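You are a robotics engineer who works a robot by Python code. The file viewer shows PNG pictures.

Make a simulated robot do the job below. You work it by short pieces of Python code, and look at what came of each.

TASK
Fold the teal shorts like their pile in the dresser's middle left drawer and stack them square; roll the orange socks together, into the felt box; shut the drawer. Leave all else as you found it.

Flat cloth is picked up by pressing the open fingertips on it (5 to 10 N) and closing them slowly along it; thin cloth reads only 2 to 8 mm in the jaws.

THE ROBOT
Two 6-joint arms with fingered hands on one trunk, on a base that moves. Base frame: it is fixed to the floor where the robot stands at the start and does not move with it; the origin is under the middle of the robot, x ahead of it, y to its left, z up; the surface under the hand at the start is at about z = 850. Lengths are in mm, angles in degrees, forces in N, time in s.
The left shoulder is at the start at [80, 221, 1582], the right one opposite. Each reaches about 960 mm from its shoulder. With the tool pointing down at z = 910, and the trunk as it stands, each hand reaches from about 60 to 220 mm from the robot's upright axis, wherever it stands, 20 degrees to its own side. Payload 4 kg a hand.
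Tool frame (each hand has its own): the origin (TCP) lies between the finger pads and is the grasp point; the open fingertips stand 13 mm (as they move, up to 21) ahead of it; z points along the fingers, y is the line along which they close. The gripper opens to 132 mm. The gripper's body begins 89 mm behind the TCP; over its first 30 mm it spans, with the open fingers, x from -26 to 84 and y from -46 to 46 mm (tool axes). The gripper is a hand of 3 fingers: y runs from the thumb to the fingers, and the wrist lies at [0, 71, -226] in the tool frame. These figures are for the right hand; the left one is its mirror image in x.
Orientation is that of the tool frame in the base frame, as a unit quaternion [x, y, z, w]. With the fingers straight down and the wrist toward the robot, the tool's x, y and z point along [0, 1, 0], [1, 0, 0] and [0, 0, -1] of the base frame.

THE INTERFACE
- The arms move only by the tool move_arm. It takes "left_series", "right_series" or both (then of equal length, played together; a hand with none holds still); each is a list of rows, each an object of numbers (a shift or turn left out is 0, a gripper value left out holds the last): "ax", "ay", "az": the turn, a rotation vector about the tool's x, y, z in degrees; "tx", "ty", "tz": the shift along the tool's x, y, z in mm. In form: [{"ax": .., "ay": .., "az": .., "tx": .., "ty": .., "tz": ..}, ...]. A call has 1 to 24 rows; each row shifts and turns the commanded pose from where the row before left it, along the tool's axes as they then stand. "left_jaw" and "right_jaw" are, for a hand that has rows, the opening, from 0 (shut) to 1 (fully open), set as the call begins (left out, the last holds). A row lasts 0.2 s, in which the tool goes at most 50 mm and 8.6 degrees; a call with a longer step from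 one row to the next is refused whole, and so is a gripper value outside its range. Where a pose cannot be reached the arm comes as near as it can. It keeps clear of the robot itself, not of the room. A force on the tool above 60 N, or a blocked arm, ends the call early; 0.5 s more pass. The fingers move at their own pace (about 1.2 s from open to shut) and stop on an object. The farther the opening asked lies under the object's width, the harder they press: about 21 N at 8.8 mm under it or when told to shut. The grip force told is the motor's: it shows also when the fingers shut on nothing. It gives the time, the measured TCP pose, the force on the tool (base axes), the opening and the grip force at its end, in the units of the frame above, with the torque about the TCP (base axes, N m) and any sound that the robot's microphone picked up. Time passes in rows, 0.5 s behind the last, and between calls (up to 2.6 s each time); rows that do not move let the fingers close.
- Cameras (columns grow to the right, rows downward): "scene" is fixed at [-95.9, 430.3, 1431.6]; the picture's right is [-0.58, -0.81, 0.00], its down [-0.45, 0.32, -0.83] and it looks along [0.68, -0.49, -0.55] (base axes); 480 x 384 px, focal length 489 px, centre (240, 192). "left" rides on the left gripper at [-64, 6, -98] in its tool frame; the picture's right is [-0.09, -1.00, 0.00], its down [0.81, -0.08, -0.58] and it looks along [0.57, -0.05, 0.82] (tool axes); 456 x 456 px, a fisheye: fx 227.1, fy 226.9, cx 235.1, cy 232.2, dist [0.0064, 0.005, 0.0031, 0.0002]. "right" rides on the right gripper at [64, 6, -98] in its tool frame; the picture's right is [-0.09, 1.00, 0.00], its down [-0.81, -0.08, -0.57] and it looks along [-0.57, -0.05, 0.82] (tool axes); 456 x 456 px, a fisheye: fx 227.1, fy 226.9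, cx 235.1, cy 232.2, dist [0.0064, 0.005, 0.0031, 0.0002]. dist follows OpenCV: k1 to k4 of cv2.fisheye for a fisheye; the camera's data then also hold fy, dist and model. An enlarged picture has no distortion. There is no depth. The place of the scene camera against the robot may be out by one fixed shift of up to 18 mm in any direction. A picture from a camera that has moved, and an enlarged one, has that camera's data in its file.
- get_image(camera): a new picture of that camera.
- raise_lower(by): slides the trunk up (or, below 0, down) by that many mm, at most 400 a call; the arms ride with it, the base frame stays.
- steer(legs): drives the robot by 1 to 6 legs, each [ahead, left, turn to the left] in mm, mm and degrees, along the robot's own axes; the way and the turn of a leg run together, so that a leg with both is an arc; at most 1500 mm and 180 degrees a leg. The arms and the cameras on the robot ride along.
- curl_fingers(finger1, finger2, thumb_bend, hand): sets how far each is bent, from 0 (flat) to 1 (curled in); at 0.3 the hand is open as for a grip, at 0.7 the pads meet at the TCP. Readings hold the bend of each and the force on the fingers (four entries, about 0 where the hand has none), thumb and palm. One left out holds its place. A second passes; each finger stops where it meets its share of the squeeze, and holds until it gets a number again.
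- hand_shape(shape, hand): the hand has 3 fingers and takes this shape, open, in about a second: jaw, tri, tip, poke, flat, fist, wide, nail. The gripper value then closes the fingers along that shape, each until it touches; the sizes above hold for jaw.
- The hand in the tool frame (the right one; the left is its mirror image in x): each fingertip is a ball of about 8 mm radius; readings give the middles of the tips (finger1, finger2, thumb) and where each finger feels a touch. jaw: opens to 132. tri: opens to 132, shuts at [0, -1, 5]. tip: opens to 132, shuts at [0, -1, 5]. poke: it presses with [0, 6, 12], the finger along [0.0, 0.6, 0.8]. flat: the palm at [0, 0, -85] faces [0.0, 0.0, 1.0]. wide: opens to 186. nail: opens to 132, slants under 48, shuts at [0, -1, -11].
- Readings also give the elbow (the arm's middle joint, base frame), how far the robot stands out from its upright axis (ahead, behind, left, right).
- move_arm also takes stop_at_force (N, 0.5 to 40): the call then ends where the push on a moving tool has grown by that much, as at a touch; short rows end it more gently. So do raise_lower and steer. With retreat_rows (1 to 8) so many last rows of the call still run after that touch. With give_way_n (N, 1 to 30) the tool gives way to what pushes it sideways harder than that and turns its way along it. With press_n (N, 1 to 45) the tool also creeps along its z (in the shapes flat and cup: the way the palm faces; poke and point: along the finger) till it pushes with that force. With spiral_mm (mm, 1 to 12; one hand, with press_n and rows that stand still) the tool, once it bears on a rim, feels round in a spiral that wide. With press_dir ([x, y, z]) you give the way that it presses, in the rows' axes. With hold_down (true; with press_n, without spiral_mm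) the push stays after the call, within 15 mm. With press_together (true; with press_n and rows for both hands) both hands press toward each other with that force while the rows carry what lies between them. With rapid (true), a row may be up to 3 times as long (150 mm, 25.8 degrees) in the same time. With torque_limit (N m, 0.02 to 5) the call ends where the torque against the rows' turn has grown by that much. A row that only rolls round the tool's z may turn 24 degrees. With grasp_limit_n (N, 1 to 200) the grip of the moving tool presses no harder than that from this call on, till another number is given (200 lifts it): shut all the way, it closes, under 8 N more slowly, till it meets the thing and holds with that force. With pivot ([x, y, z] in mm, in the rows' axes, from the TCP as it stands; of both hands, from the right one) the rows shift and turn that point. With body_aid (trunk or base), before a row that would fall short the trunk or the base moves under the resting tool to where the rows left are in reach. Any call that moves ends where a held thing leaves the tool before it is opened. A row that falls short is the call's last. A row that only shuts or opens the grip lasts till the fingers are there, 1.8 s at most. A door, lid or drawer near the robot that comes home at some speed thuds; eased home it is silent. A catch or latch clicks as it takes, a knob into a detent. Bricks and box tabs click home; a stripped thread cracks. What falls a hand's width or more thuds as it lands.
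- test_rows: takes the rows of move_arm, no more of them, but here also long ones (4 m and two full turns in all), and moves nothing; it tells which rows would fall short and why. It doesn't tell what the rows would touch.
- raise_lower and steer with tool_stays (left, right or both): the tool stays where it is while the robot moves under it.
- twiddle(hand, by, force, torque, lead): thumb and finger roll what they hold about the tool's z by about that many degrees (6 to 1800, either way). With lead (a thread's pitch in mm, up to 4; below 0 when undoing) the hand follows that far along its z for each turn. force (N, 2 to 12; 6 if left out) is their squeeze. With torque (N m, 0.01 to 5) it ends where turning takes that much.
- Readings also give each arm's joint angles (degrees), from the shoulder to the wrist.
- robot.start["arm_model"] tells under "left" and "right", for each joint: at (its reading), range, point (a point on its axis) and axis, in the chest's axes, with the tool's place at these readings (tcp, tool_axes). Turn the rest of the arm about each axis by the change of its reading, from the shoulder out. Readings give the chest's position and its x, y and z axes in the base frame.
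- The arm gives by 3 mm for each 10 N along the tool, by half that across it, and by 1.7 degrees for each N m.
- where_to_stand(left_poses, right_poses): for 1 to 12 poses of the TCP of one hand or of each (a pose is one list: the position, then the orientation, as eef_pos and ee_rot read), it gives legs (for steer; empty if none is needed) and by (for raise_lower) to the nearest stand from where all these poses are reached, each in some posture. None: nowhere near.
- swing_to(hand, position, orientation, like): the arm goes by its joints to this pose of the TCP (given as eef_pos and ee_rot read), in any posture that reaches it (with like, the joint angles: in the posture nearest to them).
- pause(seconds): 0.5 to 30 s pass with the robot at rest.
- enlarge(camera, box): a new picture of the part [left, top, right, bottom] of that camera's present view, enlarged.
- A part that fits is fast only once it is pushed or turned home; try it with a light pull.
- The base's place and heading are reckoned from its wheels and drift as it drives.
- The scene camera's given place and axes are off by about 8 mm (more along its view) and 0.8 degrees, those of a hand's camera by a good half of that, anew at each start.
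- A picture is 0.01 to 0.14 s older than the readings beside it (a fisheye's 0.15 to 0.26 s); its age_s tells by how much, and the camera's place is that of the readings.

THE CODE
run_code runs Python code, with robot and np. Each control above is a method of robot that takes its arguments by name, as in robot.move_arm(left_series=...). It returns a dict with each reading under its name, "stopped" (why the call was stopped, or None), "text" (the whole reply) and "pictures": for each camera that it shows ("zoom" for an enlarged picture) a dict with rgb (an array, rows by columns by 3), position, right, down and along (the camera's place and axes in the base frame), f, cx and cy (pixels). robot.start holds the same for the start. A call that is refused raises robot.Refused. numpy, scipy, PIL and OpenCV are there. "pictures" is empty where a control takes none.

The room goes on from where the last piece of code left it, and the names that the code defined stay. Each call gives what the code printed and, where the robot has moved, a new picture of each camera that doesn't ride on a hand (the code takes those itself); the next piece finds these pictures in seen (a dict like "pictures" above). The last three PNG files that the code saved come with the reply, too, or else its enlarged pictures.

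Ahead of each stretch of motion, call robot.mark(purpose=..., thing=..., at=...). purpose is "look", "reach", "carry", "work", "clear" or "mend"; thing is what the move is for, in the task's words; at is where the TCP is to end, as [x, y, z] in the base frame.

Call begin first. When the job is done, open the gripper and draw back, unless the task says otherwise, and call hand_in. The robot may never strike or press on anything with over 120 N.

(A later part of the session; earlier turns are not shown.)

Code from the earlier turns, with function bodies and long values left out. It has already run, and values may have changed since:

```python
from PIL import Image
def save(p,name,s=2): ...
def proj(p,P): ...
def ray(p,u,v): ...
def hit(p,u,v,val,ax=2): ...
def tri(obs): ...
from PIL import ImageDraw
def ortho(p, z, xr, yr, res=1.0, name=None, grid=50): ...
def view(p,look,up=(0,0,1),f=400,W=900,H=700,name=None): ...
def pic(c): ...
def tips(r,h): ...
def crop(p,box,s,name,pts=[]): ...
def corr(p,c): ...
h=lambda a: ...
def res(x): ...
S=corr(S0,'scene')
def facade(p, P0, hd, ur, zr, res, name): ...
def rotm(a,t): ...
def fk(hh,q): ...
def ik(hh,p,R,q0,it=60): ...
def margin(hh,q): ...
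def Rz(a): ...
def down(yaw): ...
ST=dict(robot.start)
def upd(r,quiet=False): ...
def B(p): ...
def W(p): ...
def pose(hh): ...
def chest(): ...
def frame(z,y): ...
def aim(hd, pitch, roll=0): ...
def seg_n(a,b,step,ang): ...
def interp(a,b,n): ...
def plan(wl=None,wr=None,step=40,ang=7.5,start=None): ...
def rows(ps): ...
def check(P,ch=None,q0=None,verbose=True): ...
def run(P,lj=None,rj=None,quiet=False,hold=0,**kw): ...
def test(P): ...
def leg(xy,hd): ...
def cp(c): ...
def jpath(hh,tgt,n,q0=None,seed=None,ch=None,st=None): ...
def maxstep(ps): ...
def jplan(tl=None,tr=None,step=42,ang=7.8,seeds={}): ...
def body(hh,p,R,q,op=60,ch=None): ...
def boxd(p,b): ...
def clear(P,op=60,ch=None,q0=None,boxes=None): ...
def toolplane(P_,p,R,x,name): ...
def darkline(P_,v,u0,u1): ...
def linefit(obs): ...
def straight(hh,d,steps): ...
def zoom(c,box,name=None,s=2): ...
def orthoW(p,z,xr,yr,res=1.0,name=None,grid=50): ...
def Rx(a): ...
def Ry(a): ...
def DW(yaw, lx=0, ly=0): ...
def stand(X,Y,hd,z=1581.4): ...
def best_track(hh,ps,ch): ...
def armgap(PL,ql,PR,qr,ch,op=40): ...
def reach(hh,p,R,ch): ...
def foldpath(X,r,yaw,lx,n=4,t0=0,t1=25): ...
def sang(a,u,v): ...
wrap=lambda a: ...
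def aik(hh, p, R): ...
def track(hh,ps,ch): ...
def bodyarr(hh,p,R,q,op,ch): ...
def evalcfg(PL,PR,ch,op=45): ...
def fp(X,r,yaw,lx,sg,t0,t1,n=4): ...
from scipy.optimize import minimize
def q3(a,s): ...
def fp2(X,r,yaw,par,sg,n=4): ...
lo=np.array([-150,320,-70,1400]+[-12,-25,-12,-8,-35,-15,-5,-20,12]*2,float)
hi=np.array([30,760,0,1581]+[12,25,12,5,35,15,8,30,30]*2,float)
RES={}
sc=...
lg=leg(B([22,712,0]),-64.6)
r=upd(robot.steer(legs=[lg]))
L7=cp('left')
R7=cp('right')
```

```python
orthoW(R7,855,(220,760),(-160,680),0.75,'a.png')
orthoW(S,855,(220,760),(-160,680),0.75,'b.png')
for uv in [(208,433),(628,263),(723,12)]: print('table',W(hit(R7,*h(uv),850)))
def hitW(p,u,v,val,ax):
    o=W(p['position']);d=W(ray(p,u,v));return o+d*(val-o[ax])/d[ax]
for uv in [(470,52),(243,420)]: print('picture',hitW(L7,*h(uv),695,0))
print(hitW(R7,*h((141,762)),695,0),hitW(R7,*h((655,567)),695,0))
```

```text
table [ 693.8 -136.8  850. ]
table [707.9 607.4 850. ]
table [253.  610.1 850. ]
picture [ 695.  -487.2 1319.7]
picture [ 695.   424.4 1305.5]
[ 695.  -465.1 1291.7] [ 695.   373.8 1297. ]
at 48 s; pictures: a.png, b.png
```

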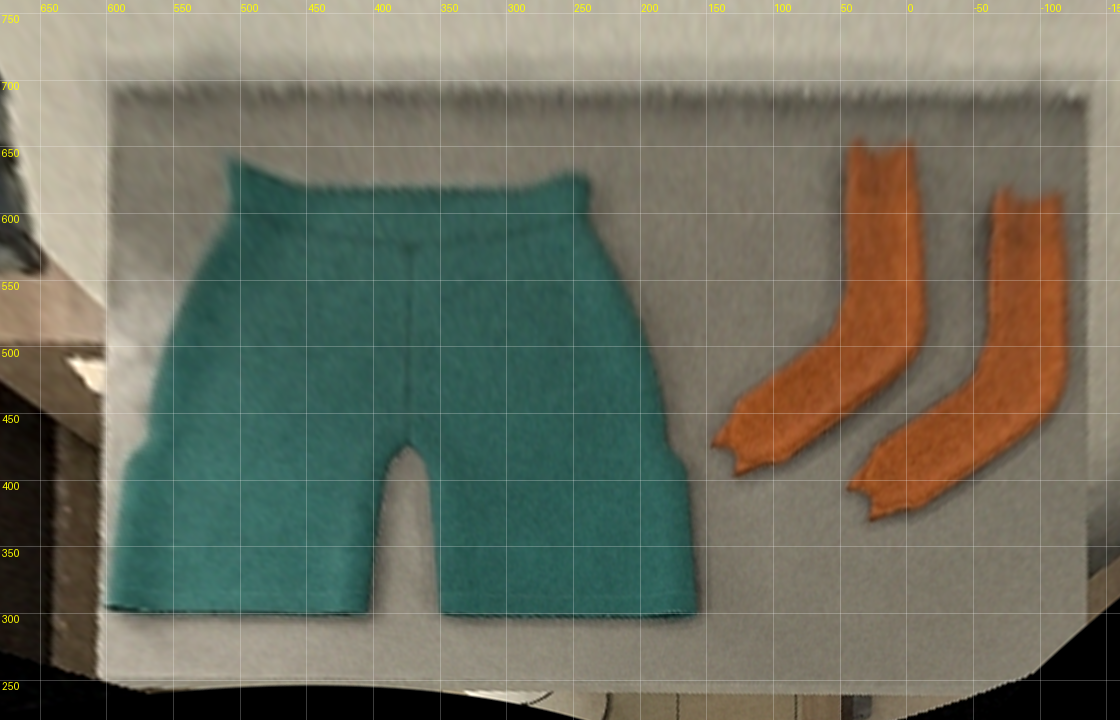

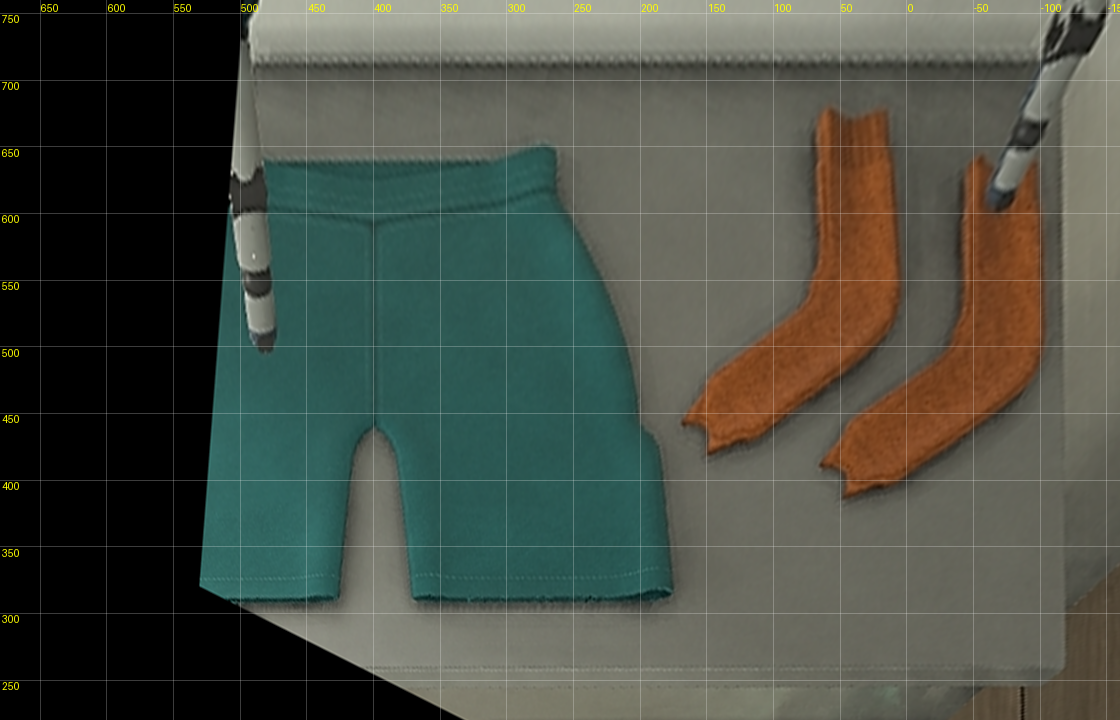

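```python
BOX={'wall':((702,-2000,0),(900,2000,2500)),'picture':((675,-490,1295),(900,430,2000)),'table':((248,-137,822),(705,610,850))}
YC=374.5
def fp3(X0,X1,r0,r1,yaw,par,n,z0=864,z1=880):
    o=[]
    for s in np.linspace(0,1,n+1):
        t=s*np.pi; k=1-0.13*np.sin(2*t)**2; r=r0+(r1-r0)*s
        o.append((B([X0+(X1-X0)*s,YC-k*r*np.cos(t),z0+(z1-z0)*s+0.9*k*r*np.sin(t)]),DW(yaw+q3(par[0:3],s),q3(par[3:6],s),q3(par[6:9],s))))
    return o
ch=chest()
lo2=np.array([-5,-15,-5,-2,-25,-8,-3,-20,25]+[-5,-20,-5,-2,-35,-12,-2,-20,15],float); hi2=np.array([5,15,5,2,25,8,4,30,40]+[5,20,5,2,35,12,2,30,30],float)
def ev(x,n=4): return evalcfg(fp3(598,598,120,120,180,x[:9],n),fp3(324,324,188,188,-90,x[9:],n),ch)
def f(x):
    e=ev(x); v=np.array([e[0],e[1],e[2]/2.5,(e[3]-18)*1.5]); return np.log(np.exp(-v/3).sum())*3+0.002*np.sum((x-np.array([0,0,0,0,0,0,0,15,35]+[0,0,0,0,0,0,0,10,25]))**2)
o=minimize(f,(lo2+hi2)/2,method='L-BFGS-B',bounds=list(zip(lo2,hi2)),options=dict(maxiter=50,eps=0.2)); PAR=o.x; e=ev(PAR,8); print(PAR[:9],PAR[9:],np.array(e[:4])); print(np.array(e[4])[::2]);print(np.array(e[5])[::2])
```

```text
[-4.8 -0.1 -0.8 -2.  -0.1  1.1  4.  14.8 37. ] [-5.  -4.  -1.  -2.  -5.  -3.2  2.  10.  18.8] [16.4  1.4 34.4 56. ]
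[[  -5.6   42.4    0.    18.4  -50.1  -43.4  -90.3]
 [  -2.    21.4    0.    67.3  -33.1  -61.4 -112.7]
 [   5.4    8.5    0.    92.1  -23.5  -65.2 -121.8]
 [  16.9   -3.1    0.    97.3  -10.7  -50.3 -128.9]
 [  29.9   -7.9    0.    87.3   18.5  -29.6 -153.2]]
[[ -12.8   46.6    0.    12.1 -149.3   83.8 -138.3]
 [ -19.4   21.3    0.    75.4 -146.8  109.2 -114.6]
 [ -33.1   12.5    0.    99.9 -146.5  113.5  -96.1]
 [ -50.3    6.3    0.    97.8 -153.6   98.8  -87.9]
 [ -62.5    8.1    0.    79.  -159.3   81.1  -84.4]]
at 48 s; pictures: none, as the robot has not moved
```

```python
def track(hh,ps,ch):
    c,C=ch; sol=[aik(hh,C.T@(p-c),C.T@R) for p,R in ps]
    qs=[min(s[0],key=lambda q:q[5]) for s in sol]; m=min(margin(hh,q)-s[1] for q,s in zip(qs,sol))
    if max([np.abs(a-b_).max() for a,b_ in zip(qs[:-1],qs[1:])]+[0])>150: m=min(m,-30)
    return m,qs
def ev(x,n=4): return evalcfg(fp3(598,598,120,120,180,x[:9],n),fp3(324,324,188,188,-90,x[9:18],n),(ch[0]+[0,0,x[18]*5],ch[1]))
X0_=np.array([0,0,0,0,0,0,0,15,35]+[0,0,0,0,0,0,0,10,25])
def f(x):
    e=ev(x); v=np.array([e[0],e[1],e[2]/2.5,(e[3]-18)*1.5]); return np.log(np.exp(-v/3).sum())*3+0.002*np.sum((x[:18]-X0_)**2)
o=minimize(f,np.r_[(lo2+hi2)/2,-10],method='L-BFGS-B',bounds=list(zip(lo2,hi2))+[(-25,0)],options=dict(maxiter=80,eps=0.2)); PAR=o.x; e=ev(PAR,8); print(PAR[:9],PAR[9:18],PAR[18]*5,np.array(e[:4])); print(np.array(e[4])[::2]);print(np.array(e[5])[::2])
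```

```text
[-2.1 -0.1  4.6 -0.  -0.1  8.   3.7 10.5 36.9] [ -4.9 -19.5  -0.5  -2.  -26.2 -12.    2.   24.4  15. ] -22.01970005980332 [29.6 17.6 55.  52.2]
[[  -5.2   38.     0.    31.6  -41.7  -51.4  -99. ]
 [  -2.9   23.     0.    68.9  -33.8  -67.  -115.2]
 [   4.    10.9    0.    93.3  -25.6  -71.8 -124.2]
 [  16.1   -0.7    0.    99.8  -11.9  -59.8 -128.5]
 [  30.7   -5.6    0.    90.7   13.3  -43.4 -141.5]]
[[-12.8  41.3   0.   26.2  30.5 -91.4  46.1]
 [-19.1   7.4   0.   95.7  34.5 -91.4  69.5]
 [-36.7  -4.9   0.  118.5  24.8 -80.8  88.3]
 [-56.1  -7.3   0.  111.8  15.4 -71.7  99.3]
 [-61.    1.9   0.   89.3  24.2 -77.6  91.3]]
at 48 s; pictures: none, as the robot has not moved
```

```python
def qsol(hh,p,R,ch=None):
    c,C=ch or chest(); s,sh=aik(hh,C.T@(np.array(p,float)-c),C.T@R); return min(s,key=lambda q:q[5])
def jplan(tl=None,tr=None,step=42,ang=7.8,ch=None,st={}):
    T={k:v for k,v in [('left',tl),('right',tr)] if v}
    kw={k:dict(seed=qsol(k,*v,ch),ch=ch,st=st.get(k)) for k,v in T.items()}
    ms=[maxstep(jpath(k,v,30,**kw[k])) for k,v in T.items()]
    n=int(np.ceil(max(max(a*30/step,b*30/ang) for a,b in ms)))
    return {k:jpath(k,v,n,**kw[k]) for k,v in T.items()}
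RL0=DW(178,0,3); RR0=DW(-94,-2,1.5)
r=upd(robot.raise_lower(by=-28))
P=jplan((B([597,257,915]),RL0),(B([324,188,915]),RR0))
check(P);clear(P,50)
for k in P: print(np.array([W(p) for p,R in P[k]])[::3])
```

```text
t 49.6 stopped None base [142.9, 689.7, -65.2] chest [143.9, 690.5, 1508.6]
  left W [ 455.6  492.4 1008.7] F [-0.3, 0.1, 0.5] open 39.1 grip 0.0 q [4.8, -36.9, 0.0, 104.8, 43.9, -5.0, -45.3]
  right W [ 232.8  174.2 1158.3] F [-1.0, 0.7, -4.5] open 65.5 grip 0.1 q [4.6, 11.2, 0.0, 119.6, 15.2, -93.5, -124.7]
  left rows 25 err 0.0 margin 32 jump 3 end q [  -5.4   32.9    0.    50.6  -36.3  -63.1 -109.5] min|j6| 5
  right rows 25 err 0.0 margin 10 jump 7 end q [ -12.6   35.1    0.    47.2   31.6 -105.1   52.9] min|j6| 93
  left {'wall': (39, 25, 5), 'picture': (153, 25, 9), 'table': (-9, 12, 2)}
  right {'wall': (285, 16, 0), 'picture': (329, 10, 1), 'table': (51, 25, 1)}
  arms (104, 23, 9, 7)
[[ 455.6  492.4 1008.7]
 [ 447.1  427.3  973.7]
 [ 441.7  372.9  936.7]
 [ 443.4  330.2  901.3]
 [ 454.4  298.7  872. ]
 [ 475.7  277.4  853.4]
 [ 506.3  264.6  849.7]
 [ 543.6  258.3  864.3]
 [ 583.8  256.7  898.9]]
[[ 232.8  174.2 1158.3]
 [ 279.   169.5 1149.1]
 [ 319.3  157.5 1135. ]
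 [ 351.7  142.  1111.8]
 [ 373.8  128.3 1078.3]
 [ 383.5  121.8 1036.7]
 [ 379.6  126.5  992. ]
 [ 362.5  144.6  951.2]
 [ 334.9  175.4  921.4]]
at 50 s; pictures: scene
```

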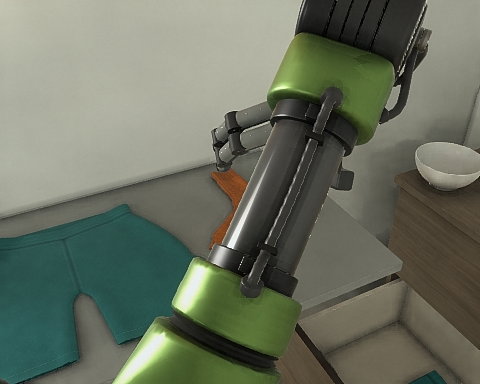

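```python
def straighten(ps,bump=(0,0,0),w=1.0):
    n=len(ps)-1
    return [((1-w)*p+w*(ps[0][0]+(ps[-1][0]-ps[0][0])*i/n)+np.sin(np.pi*i/n)*B(bump),R) for i,(p,R) in enumerate(ps)]
P=jplan((B([597,257,915]),RL0),(B([324,188,912]),RR0),ang=8.3)
P['left']=straighten(P['left'],(0,0,15)); P['right']=straighten(P['right'],(10,-20,10),0.6)
check(P);clear(P,50); print(maxstep(P['left']),maxstep(P['right'])); test(P)
```

```text
left rows 24 err 0.1 margin 31 jump 22 end q [  -5.4   32.9    0.    50.6  -36.3  -63.1 -109.5] min|j6| 5
  right rows 24 err 0.0 margin 8 jump 8 end q [ -12.6   35.3    0.    46.4   31.5 -104.6   52.6] min|j6| 93
  left {'wall': (39, 24, 5), 'picture': (130, 19, 9), 'table': (50, 24, 1)}
  right {'wall': (286, 24, 7), 'picture': (334, 24, 9), 'table': (48, 24, 1)}
  arms (117, 24, 9, 7)
(np.float64(12.855673613892574), np.float64(6.621406850991585)) (np.float64(13.972750796451967), np.float64(8.12630608097303))
left hand would fall short: row 2, 3, 4, 5, 6, 7, 8, 9, 10, 11, 12, 13, 14, 15, 16, 17, 18, 19, 20, 21, 22, 23, 24 (row 2: the arm would meet the robot's body; short by 12.0 mm and 7.0 degrees; another posture of the arm reaches the last pose; with body_aid the robot looks for a place from which the rows are in reach)
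left fingertips at the last pose, as now bent (base frame): [[608.0, 167.0, 909.0], [603.0, 143.0, 910.0], [662.0, 143.0, 910.0]]
right fingertips at the last pose, as now bent (base frame): [[354.0, 85.0, 908.0], [331.0, 91.0, 907.0], [362.0, 168.0, 907.0]]
at 50 s; pictures: scene
```

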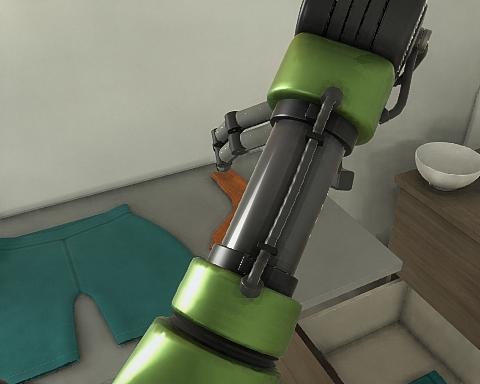

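```python
def holdz(ps,bump=0):
    n=len(ps)-1
    return [(np.r_[p[:2],ps[0][0][2]+(ps[-1][0][2]-ps[0][0][2])*i/n+bump*np.sin(np.pi*i/n)],R) for i,(p,R) in enumerate(ps)]
P=jplan((B([597,257,915]),RL0),(B([324,188,912]),RR0),ang=8.3)
P['left']=holdz(P['left'],10); P['right']=straighten(P['right'],(10,-20,10),0.6)
check(P);clear(P,50); print(maxstep(P['left']),maxstep(P['right'])); test(P)
```

```text
left rows 24 err 0.1 margin 32 jump 9 end q [  -5.4   32.9    0.    50.6  -36.3  -63.1 -109.5] min|j6| 5
  right rows 24 err 0.0 margin 8 jump 8 end q [ -12.6   35.3    0.    46.4   31.5 -104.6   52.6] min|j6| 93
  left {'wall': (39, 24, 5), 'picture': (151, 22, 9), 'table': (50, 24, 1)}
  right {'wall': (286, 24, 7), 'picture': (334, 24, 9), 'table': (48, 24, 1)}
  arms (117, 24, 9, 7)
(np.float64(24.06064539135921), np.float64(6.621406850991585)) (np.float64(13.972750796451967), np.float64(8.12630608097303))
every row is in reach
left fingertips at the last pose, as now bent (base frame): [[607.0, 166.0, 909.0], [602.0, 143.0, 910.0], [662.0, 143.0, 910.0]]
right fingertips at the last pose, as now bent (base frame): [[354.0, 85.0, 908.0], [331.0, 91.0, 907.0], [362.0, 168.0, 907.0]]
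at 50 s; pictures: scene
```

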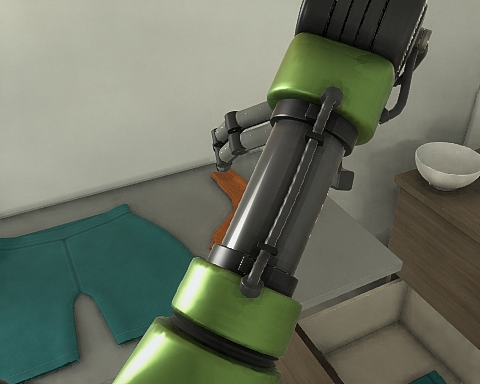

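```python
robot.mark(purpose='reach',thing='teal shorts, right edge at waist and hem',at=[float(v) for v in B([597,257,865])])
r=run(P,lj=46/132,rj=46/132)
L8=cp('left');R8=cp('right')
def mapW(P_,z,xr,yr,res,name=None,marks=[],grid=25):
    I=orthoW(P_,z,xr,yr,res,None,grid); D=ImageDraw.Draw(I)
    for m in marks:
        u=(yr[1]-m[1])/res;v=(xr[1]-m[0])/res;rr=8/res; D.ellipse([u-rr,v-rr,u+rr,v+rr],outline=(255,0,0))
    if name: I.save(name)
    return I
A=mapW(L8,856,(500,720),(150,400),0.45,marks=W(tips(ST,'left'))); Bm=mapW(R8,856,(240,460),(80,330),0.45,marks=W(tips(ST,'right')))
Image.fromarray(np.hstack([np.array(A),np.array(Bm)])).save('a.png'); Image.fromarray(np.hstack([L8['rgb'],R8['rgb']])).resize((1368,684)).save('b.png')
print(W(tips(ST,'left')),W(tips(ST,'right')))
```

```text
t 55.2 stopped None base [142.9, 689.7, -65.2] chest [145.6, 687.7, 1508.5]
  left W [597.1 256.3 915.2] F [6.8, 3.9, -1.4] open 45.1 grip 0.1 q [-5.6, 31.4, 0.0, 53.9, -35.8, -64.3, -110.4]
  right W [324.3 188.7 911.7] F [-0.5, -0.6, 1.3] open 45.3 grip 0.1 q [-12.7, 33.7, 0.0, 49.7, 31.7, -106.0, 53.6]
[[566.2 268.5 909.5]
 [566.3 244.9 910.8]
 [629.7 254.6 911.5]] [[334.3 156.9 906.8]
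 [310.4 158.2 905.5]
 [327.1 220.1 907.8]]
at 55 s; pictures: scene, a.png, b.png
```

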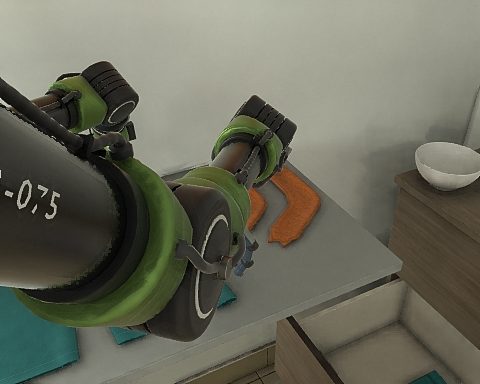

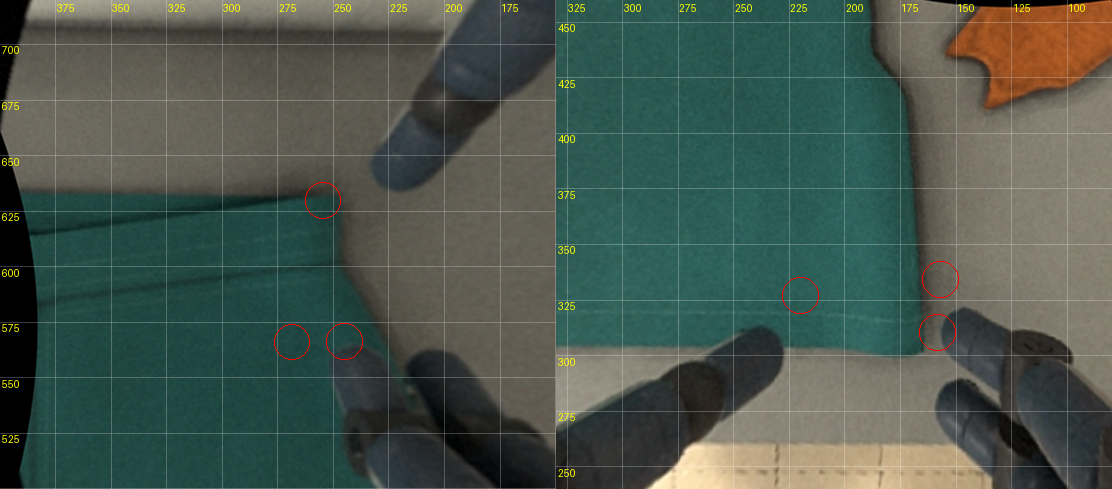

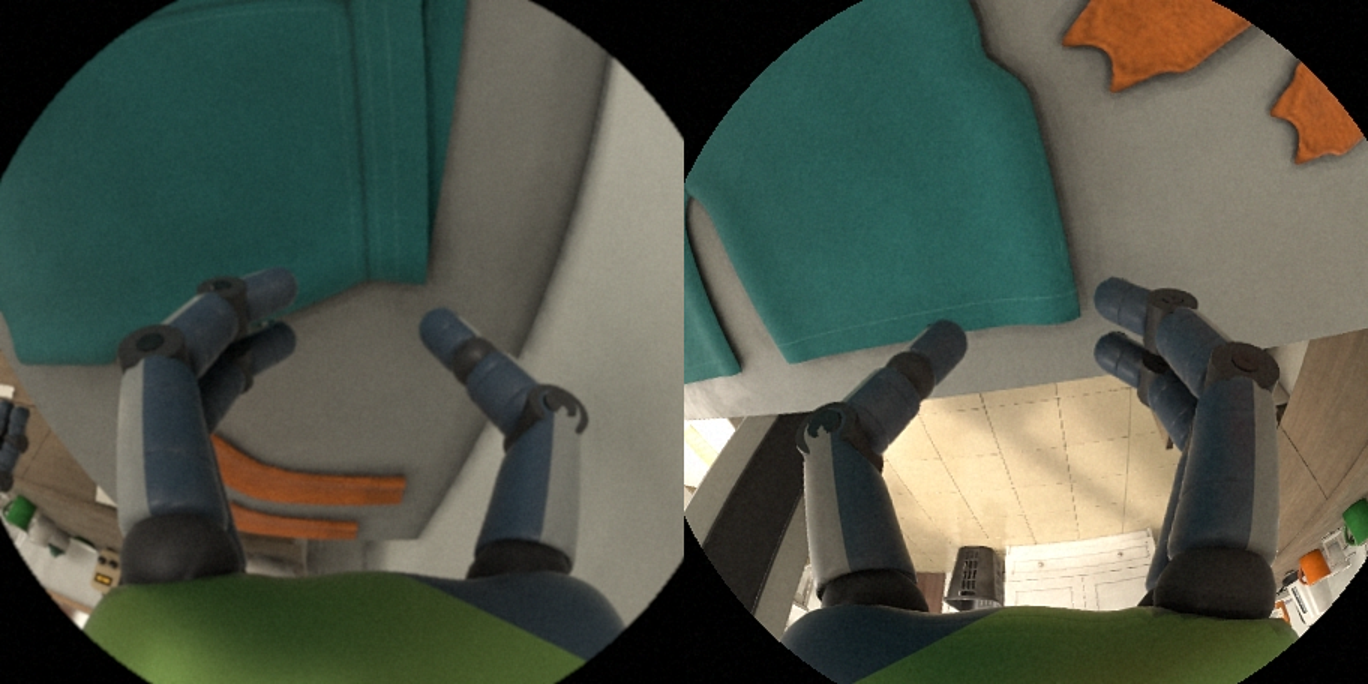

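```python
FL0=np.array(ST['left_force']);FR0=np.array(ST['right_force'])
def info():
    print('  dF L',W(np.array(ST['left_force'])-FL0),'R',W(np.array(ST['right_force'])-FR0),'fingers',ST['left_finger forces'],ST['right_finger forces'])
RR0=DW(-93,-1,1)
P=plan([(B([592,261,880]),RL0),(B([592,261,871]),RL0,5)],[(B([329,198,880]),RR0),(B([329,198,871]),RR0)],step=14)
check(P); r=run(P); info()
r=upd(robot.move_arm(left_series=[{'tx':0}]*7,right_series=[{'tx':0}]*7,press_n=7)); info()
print(W(tips(ST,'left')),W(tips(ST,'right')))
def both(name='b.png',s=1.5):
    global LL,RRr
    LL=cp('left');RRr=cp('right'); Image.fromarray(np.hstack([LL['rgb'],RRr['rgb']])).resize((int(912*s),int(456*s)),Image.BICUBIC).save(name)
both()
```

```text
left rows 5 err 0.3 margin 39 jump 3 end q [  -5.7   34.1    0.    41.2  -39.3  -56.7 -103.3] min|j6| 57
  right rows 5 err 0.2 margin 12 jump 5 end q [-13.8  39.8   0.   31.2  30.4 -96.1  47.8] min|j6| 96
t 57.2 stopped None base [142.9, 689.7, -65.2] chest [145.9, 687.2, 1508.5]
  left W [592.7 261.  871. ] F [6.9, 3.5, -0.7] open 45.1 grip 0.1 q [-6.0, 32.8, 0.0, 43.8, -39.5, -57.7, -103.8]
  right W [329.8 196.5 870.9] F [-0.5, -0.7, 1.8] open 45.3 grip 0.0 q [-13.7, 38.2, 0.0, 34.5, 30.6, -97.3, 48.5]
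  dF L [ 0.2 -0.4  0.7] R [ 0.  -0.1  0.5] fingers [0.0, 0.0, 0.1, 0.1, 0.1, 0.0] [0.0, 0.1, 0.0, 0.0, 0.0, 0.1]
t 58.9 stopped None base [142.9, 689.7, -65.2] chest [145.0, 688.6, 1508.6]
  left W [592.7 260.3 866.1] F [7.3, 4.8, 5.9] open 46.9 grip 0.1 q [-6.0, 34.0, 0.0, 40.8, -40.1, -56.4, -102.6]
  right W [329.5 196.4 866. ] F [-0.7, -1.3, 4.6] open 45.3 grip 0.1 q [-13.7, 39.6, 0.0, 31.0, 30.5, -95.5, 47.3]
  dF L [0.3 1.  7.3] R [-0.1 -0.7  3.3] fingers [0.0, 0.0, 0.1, 0.0, 0.0, 0.1] [0.0, 0.1, 0.0, 0.1, 0.0, 0.0]
[[561.9 272.6 860.1]
 [562.  249.  861.3]
 [625.4 258.6 862.7]] [[340.  164.8 860.8]
 [316.1 165.8 859.8]
 [331.8 227.9 862.2]]
at 59 s; pictures: scene, b.png
```

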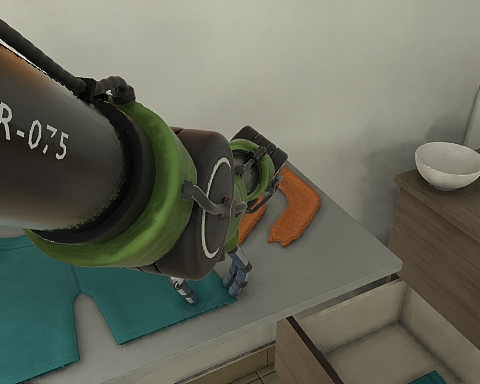

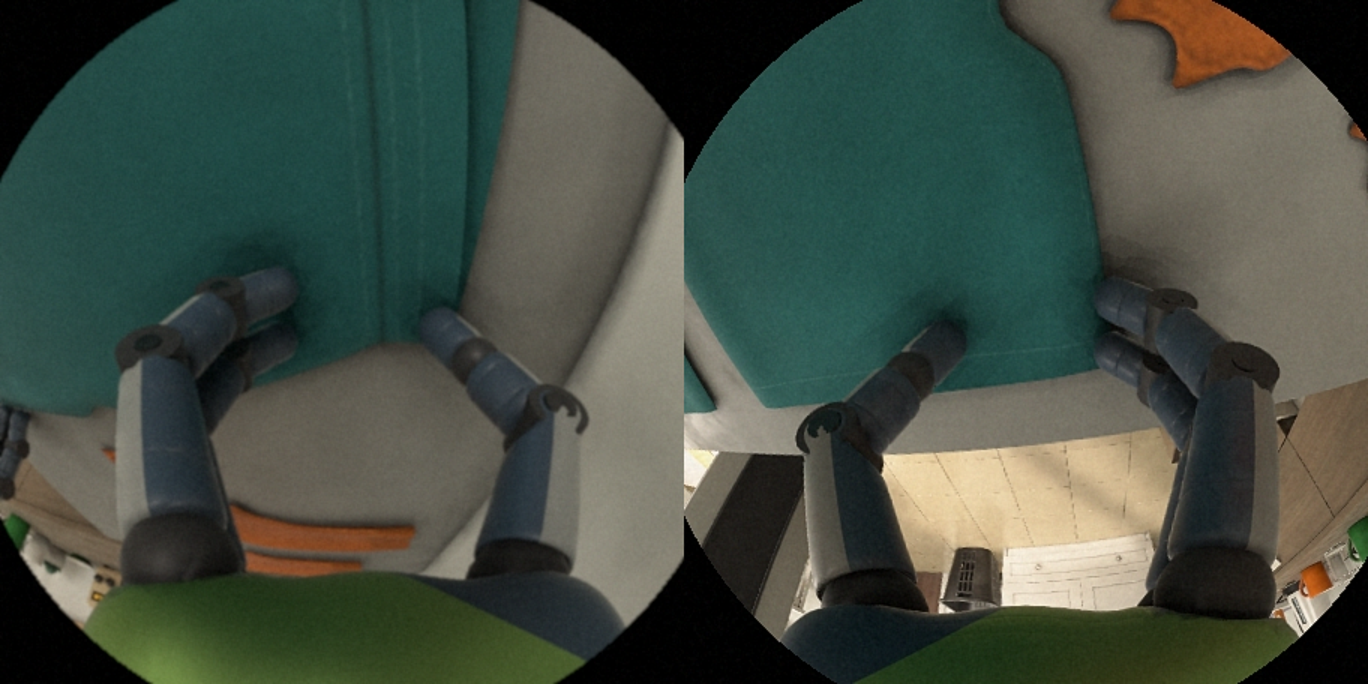

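```python
robot.mark(purpose='work',thing='pinch the right edge of the teal shorts',at=[float(v) for v in B([580,261,866])])
r=upd(robot.move_arm(left_series=[{'tx':0}]*4,right_series=[{'tx':0}]*4,press_n=8),True); info()
r=upd(robot.move_arm(left_series=[{'ty':2.0}]*6+[{'tx':0}]*2,right_series=[{'ty':-2.0}]*6+[{'tx':0}]*2,press_n=8,left_jaw=0,right_jaw=0,grasp_limit_n=6)); info()
print(ST['left_fingertips'],ST['right_fingertips'])
both()
```

```text
dF L [0.5 1.  8.8] R [-0.1  1.3  5.7] fingers [0.1, 0.1, 0.0, 0.1, 0.0, 0.0] [0.0, 0.0, 0.0, 0.0, 0.1, 0.0]
t 62.7 stopped None base [142.9, 689.7, -65.2] chest [143.9, 689.4, 1508.6]
  left W [579.9 259.3 866.8] F [5.6, 4.0, 6.8] open 0.7 grip 6.0 q [-7.1, 32.5, 0.0, 43.3, -40.0, -57.8, -102.3]
  right W [331.6 206.7 866.5] F [0.1, -2.8, 9.9] open 0.0 grip 4.8 q [-14.6, 37.5, 0.0, 34.9, 31.1, -96.3, 48.9]
  dF L [-1.2 -0.1  8.2] R [ 1.  -2.1  8.6] fingers [0.0, 0.0, 0.0, 0.1, 0.0, 0.0] [0.1, 0.0, 0.0, 0.1, 0.0, 0.1]
[[-12.0, 13.8, 6.1], [11.3, 9.6, 6.3], [0.1, -8.3, 5.3]] [[11.7, 4.4, 7.1], [-12.2, 4.7, 6.1], [0.3, -16.7, 5.6]]
at 63 s; pictures: scene, b.png
```

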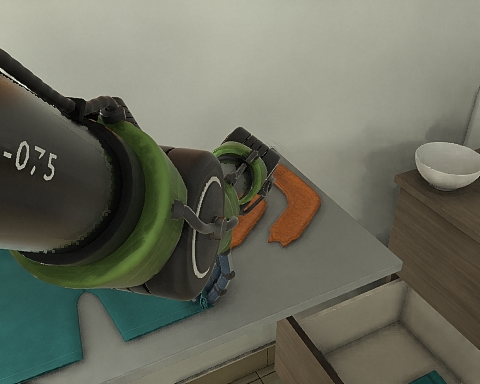

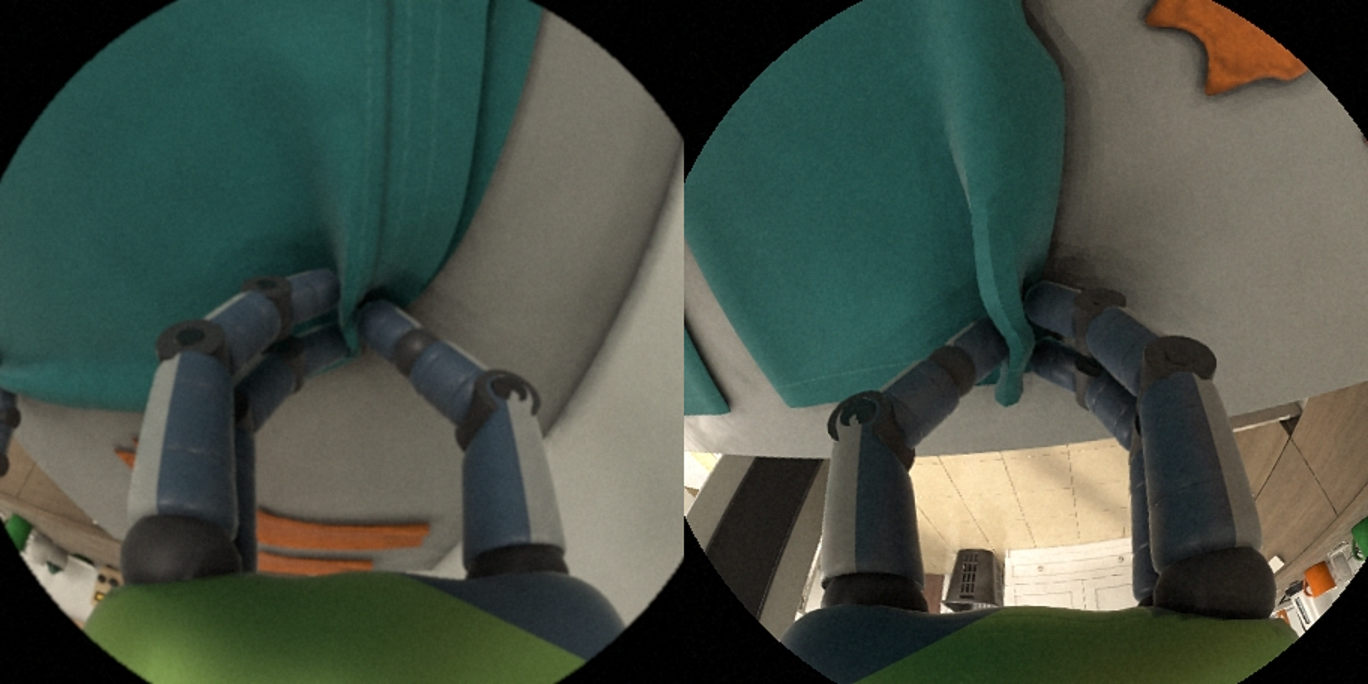

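```python
YC=382.
PL=np.array([-2,0,3, 0,0,6, 3,12,37.]); PR=np.array([-3,-15,0,-1,-22,-10,1,20,22.])
def arc(X0,X1,r0,rm,r1,yaw,par,ss,z0,z1):
    o=[]
    for s in ss:
        t=s*np.pi; k=1-0.13*np.sin(2*t)**2; r=q3([r0,rm,r1],s)
        o.append((B([X0+(X1-X0)*s,YC-k*r*np.cos(t),z0+(z1-z0)*s+0.92*k*r*np.sin(t)]),DW(yaw+q3(par[0:3],s),q3(par[3:6],s),q3(par[6:9],s))))
    return o
def foldarc(ss): return {'left':arc(580,586,122,110,90,180,PL,ss,865,885),'right':arc(331,331,175,160,150,-90,PR,ss,865,885)}
P=foldarc(np.linspace(0,1,29)); check(P); clear(P,10)
ss=np.r_[0,0.015,0.04,np.linspace(0.07,0.5,13)]
P=foldarc(ss)
robot.mark(purpose='work',thing='fold the teal shorts leg on leg',at=[float(v) for v in B([586,472,885])])
r=upd(robot.move_arm(left_series=[{'tx':0}]*2,right_series=[{'tx':0}]*2,left_jaw=0,right_jaw=0,grasp_limit_n=200))
r=run(P); info(); both()
save(cp('scene'),'a.png')
```

```text
left rows 28 err 0.3 margin 36 jump 6 end q [  25.7   -6.9    0.    93.3    8.5  -41.2 -136.3] min|j6| 41
  right rows 28 err 0.3 margin 14 jump 18 end q [-60.1   4.1   0.   88.7  17.3 -81.7  92.6] min|j6| 79
  left {'wall': (56, 27, 5), 'picture': (128, 14, 9), 'table': (0, 0, 1)}
  right {'wall': (277, 0, 7), 'picture': (330, 13, 7), 'table': (1, 0, 0)}
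  arms (48, 26, 11, 8)
t 63.4 stopped None base [142.9, 689.7, -65.2] chest [144.5, 689.0, 1508.6]
  left W [579.9 259.5 865.9] F [4.0, 3.8, 7.1] open 0.5 grip 20.7 q [-7.1, 32.4, 0.0, 43.5, -39.9, -57.7, -102.3]
  right W [331.6 207.8 865.5] F [1.4, -0.3, 7.4] open 0.7 grip 21.4 q [-14.6, 37.3, 0.0, 35.1, 31.1, -96.4, 49.0]
t 67.0 stopped None base [142.9, 689.7, -65.2] chest [145.1, 690.1, 1508.5]
  left W [581.6 383.6 974.4] F [2.1, 4.5, -0.3] open 0.0 grip 21.0 q [3.0, 7.3, 0.0, 98.2, -25.6, -72.3, -123.0]
  right W [ 330.2  384.  1020.3] F [2.6, -3.0, -0.1] open 0.7 grip 20.9 q [-36.1, -1.9, 0.0, 114.9, 27.8, -87.8, 85.8]
  dF L [-4.7 -0.2  1.1] R [ 3.5 -1.8 -1.4] fingers [0.0, 0.1, 0.0, 0.1, 0.1, 0.0] [0.0, 0.0, 0.0, 0.1, 0.0, 0.0]
at 68 s; pictures: scene, b.png, a.png
```

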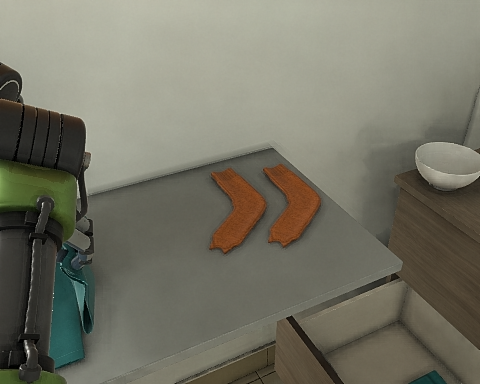

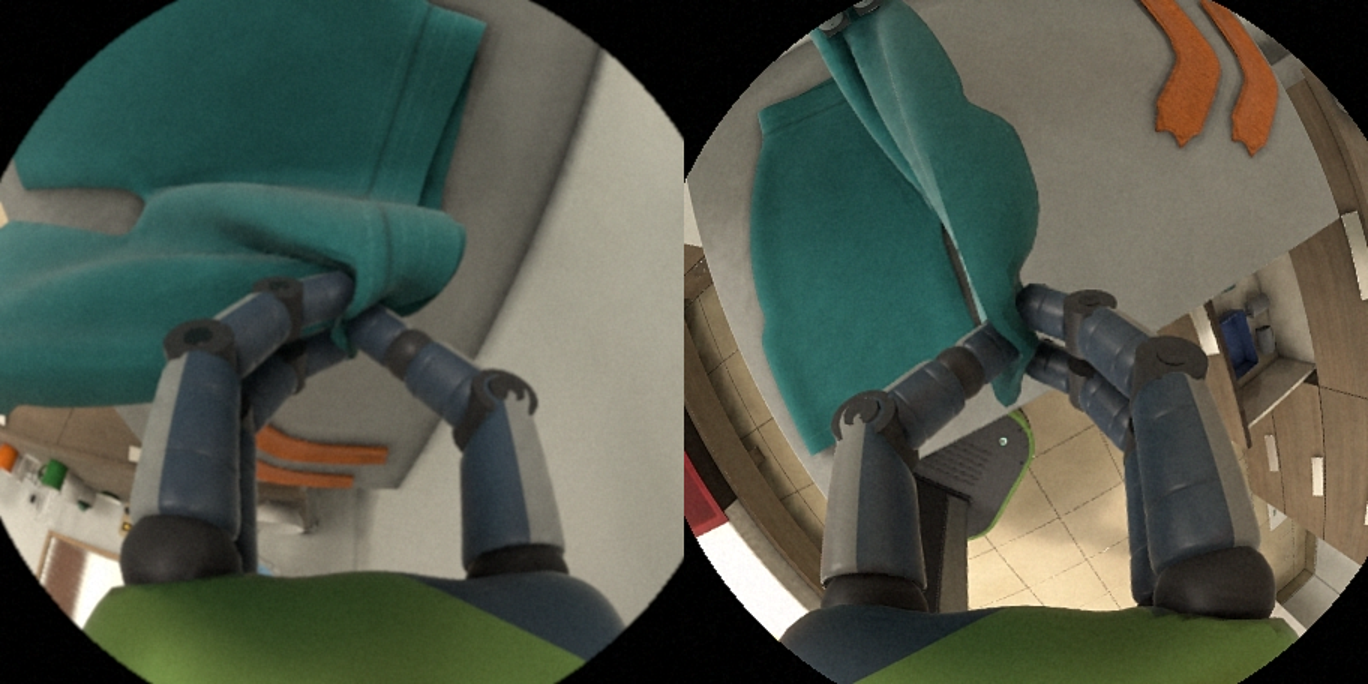

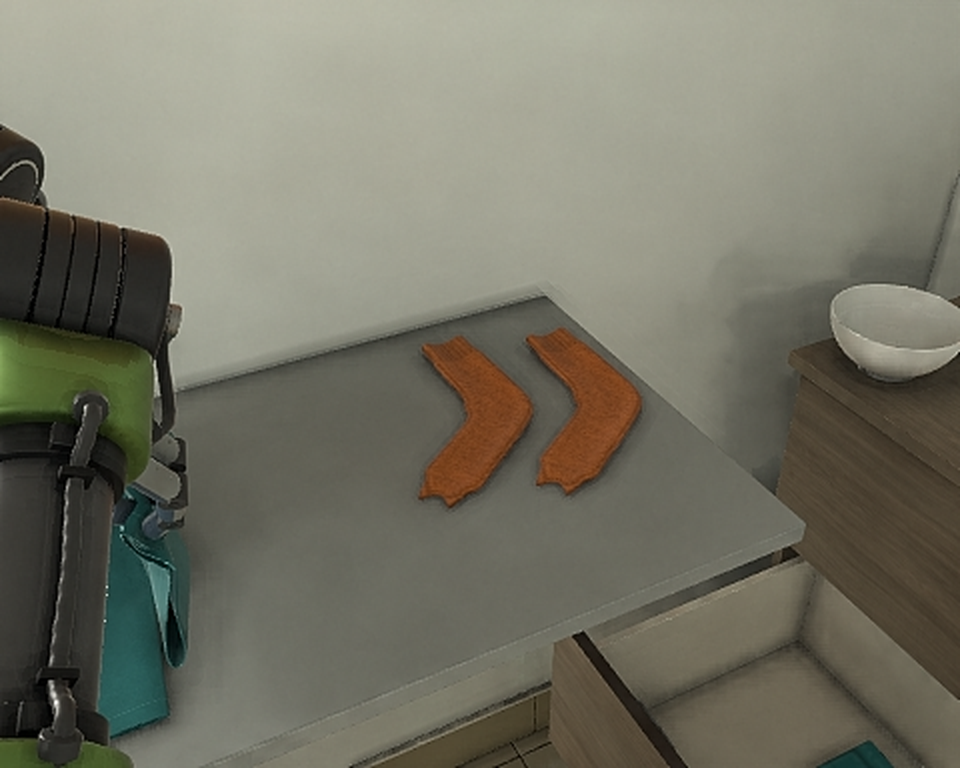

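```python
A=mapW(LL,856,(260,720),(300,640),0.6); Bm=mapW(RRr,856,(260,720),(300,640),0.6)
Image.fromarray(np.hstack([np.array(A),np.array(Bm)])).save('a.png')
zoom('scene',[0,220,130,384],'b.png');
```

```text
at 68 s; pictures: a.png, b.png
```

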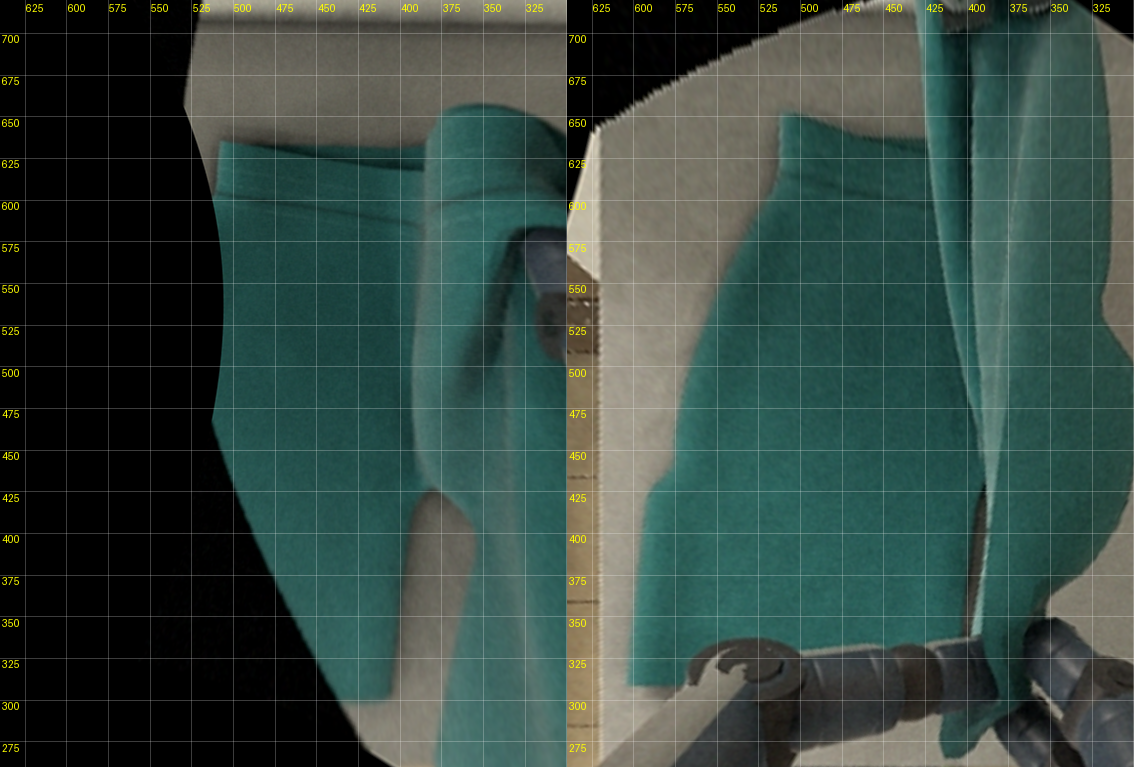

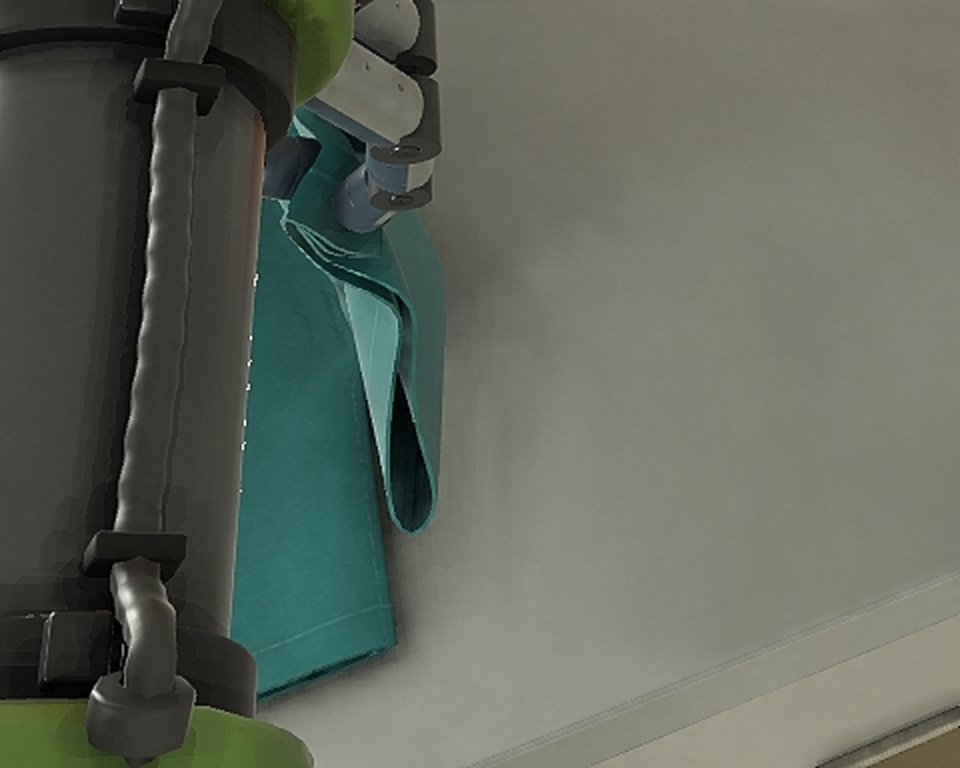

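```python
def ori(yaw,par,s): return DW(yaw+q3(par[0:3],s),q3(par[3:6],s),q3(par[6:9],s))
wl=[(B([579,402,964]),ori(180,PL,.6),12),(B([579,440,928]),ori(180,PL,.8),14),(B([580,466,888]),ori(180,PL,1),12)]
wr=[(B([332,412,1000]),ori(-90,PR,.6),14),(B([333,472,942]),ori(-90,PR,.8),18),(B([333,520,886]),ori(-90,PR,1),16)]
P=plan(wl,wr); check(P); clear(P,10)
r=run(P); info(); both()
A=mapW(LL,866,(260,720),(300,640),0.6); Bm=mapW(RRr,866,(260,720),(300,640),0.6)
Image.fromarray(np.hstack([np.array(A),np.array(Bm)])).save('a.png')
```

```text
left rows 16 err 0.2 margin 38 jump 3 end q [  24.1   -7.3    0.    94.3    6.7  -41.5 -133.8] min|j6| 42
  right rows 16 err 0.3 margin 29 jump 2 end q [-58.3   4.1   0.   88.9  17.6 -82.5  91. ] min|j6| 78
  left {'wall': (62, 14, 5), 'picture': (130, 0, 9), 'table': (20, 16, 1)}
  right {'wall': (291, 16, 7), 'picture': (332, 0, 7), 'table': (18, 16, 2)}
  arms (55, 16, 11, 8)
t 71.3 stopped None base [142.9, 689.7, -65.2] chest [145.5, 690.6, 1508.5]
  left W [580.1 467.4 886.5] F [0.4, 6.0, -0.6] open 0.0 grip 21.1 q [24.3, -8.0, 0.0, 95.0, 6.7, -41.3, -133.9]
  right W [333.9 519.7 885.9] F [3.3, -4.6, 1.2] open 0.5 grip 20.7 q [-58.7, 3.9, 0.0, 89.4, 17.3, -82.5, 91.4]
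  dF L [-6.7  1.   0.8] R [ 4.4 -3.3 -0.1] fingers [0.0, 0.1, 0.0, 0.0, 0.0, 0.0] [0.0, 0.1, 0.1, 0.0, 0.0, 0.0]
at 72 s; pictures: scene, b.png, a.png
```

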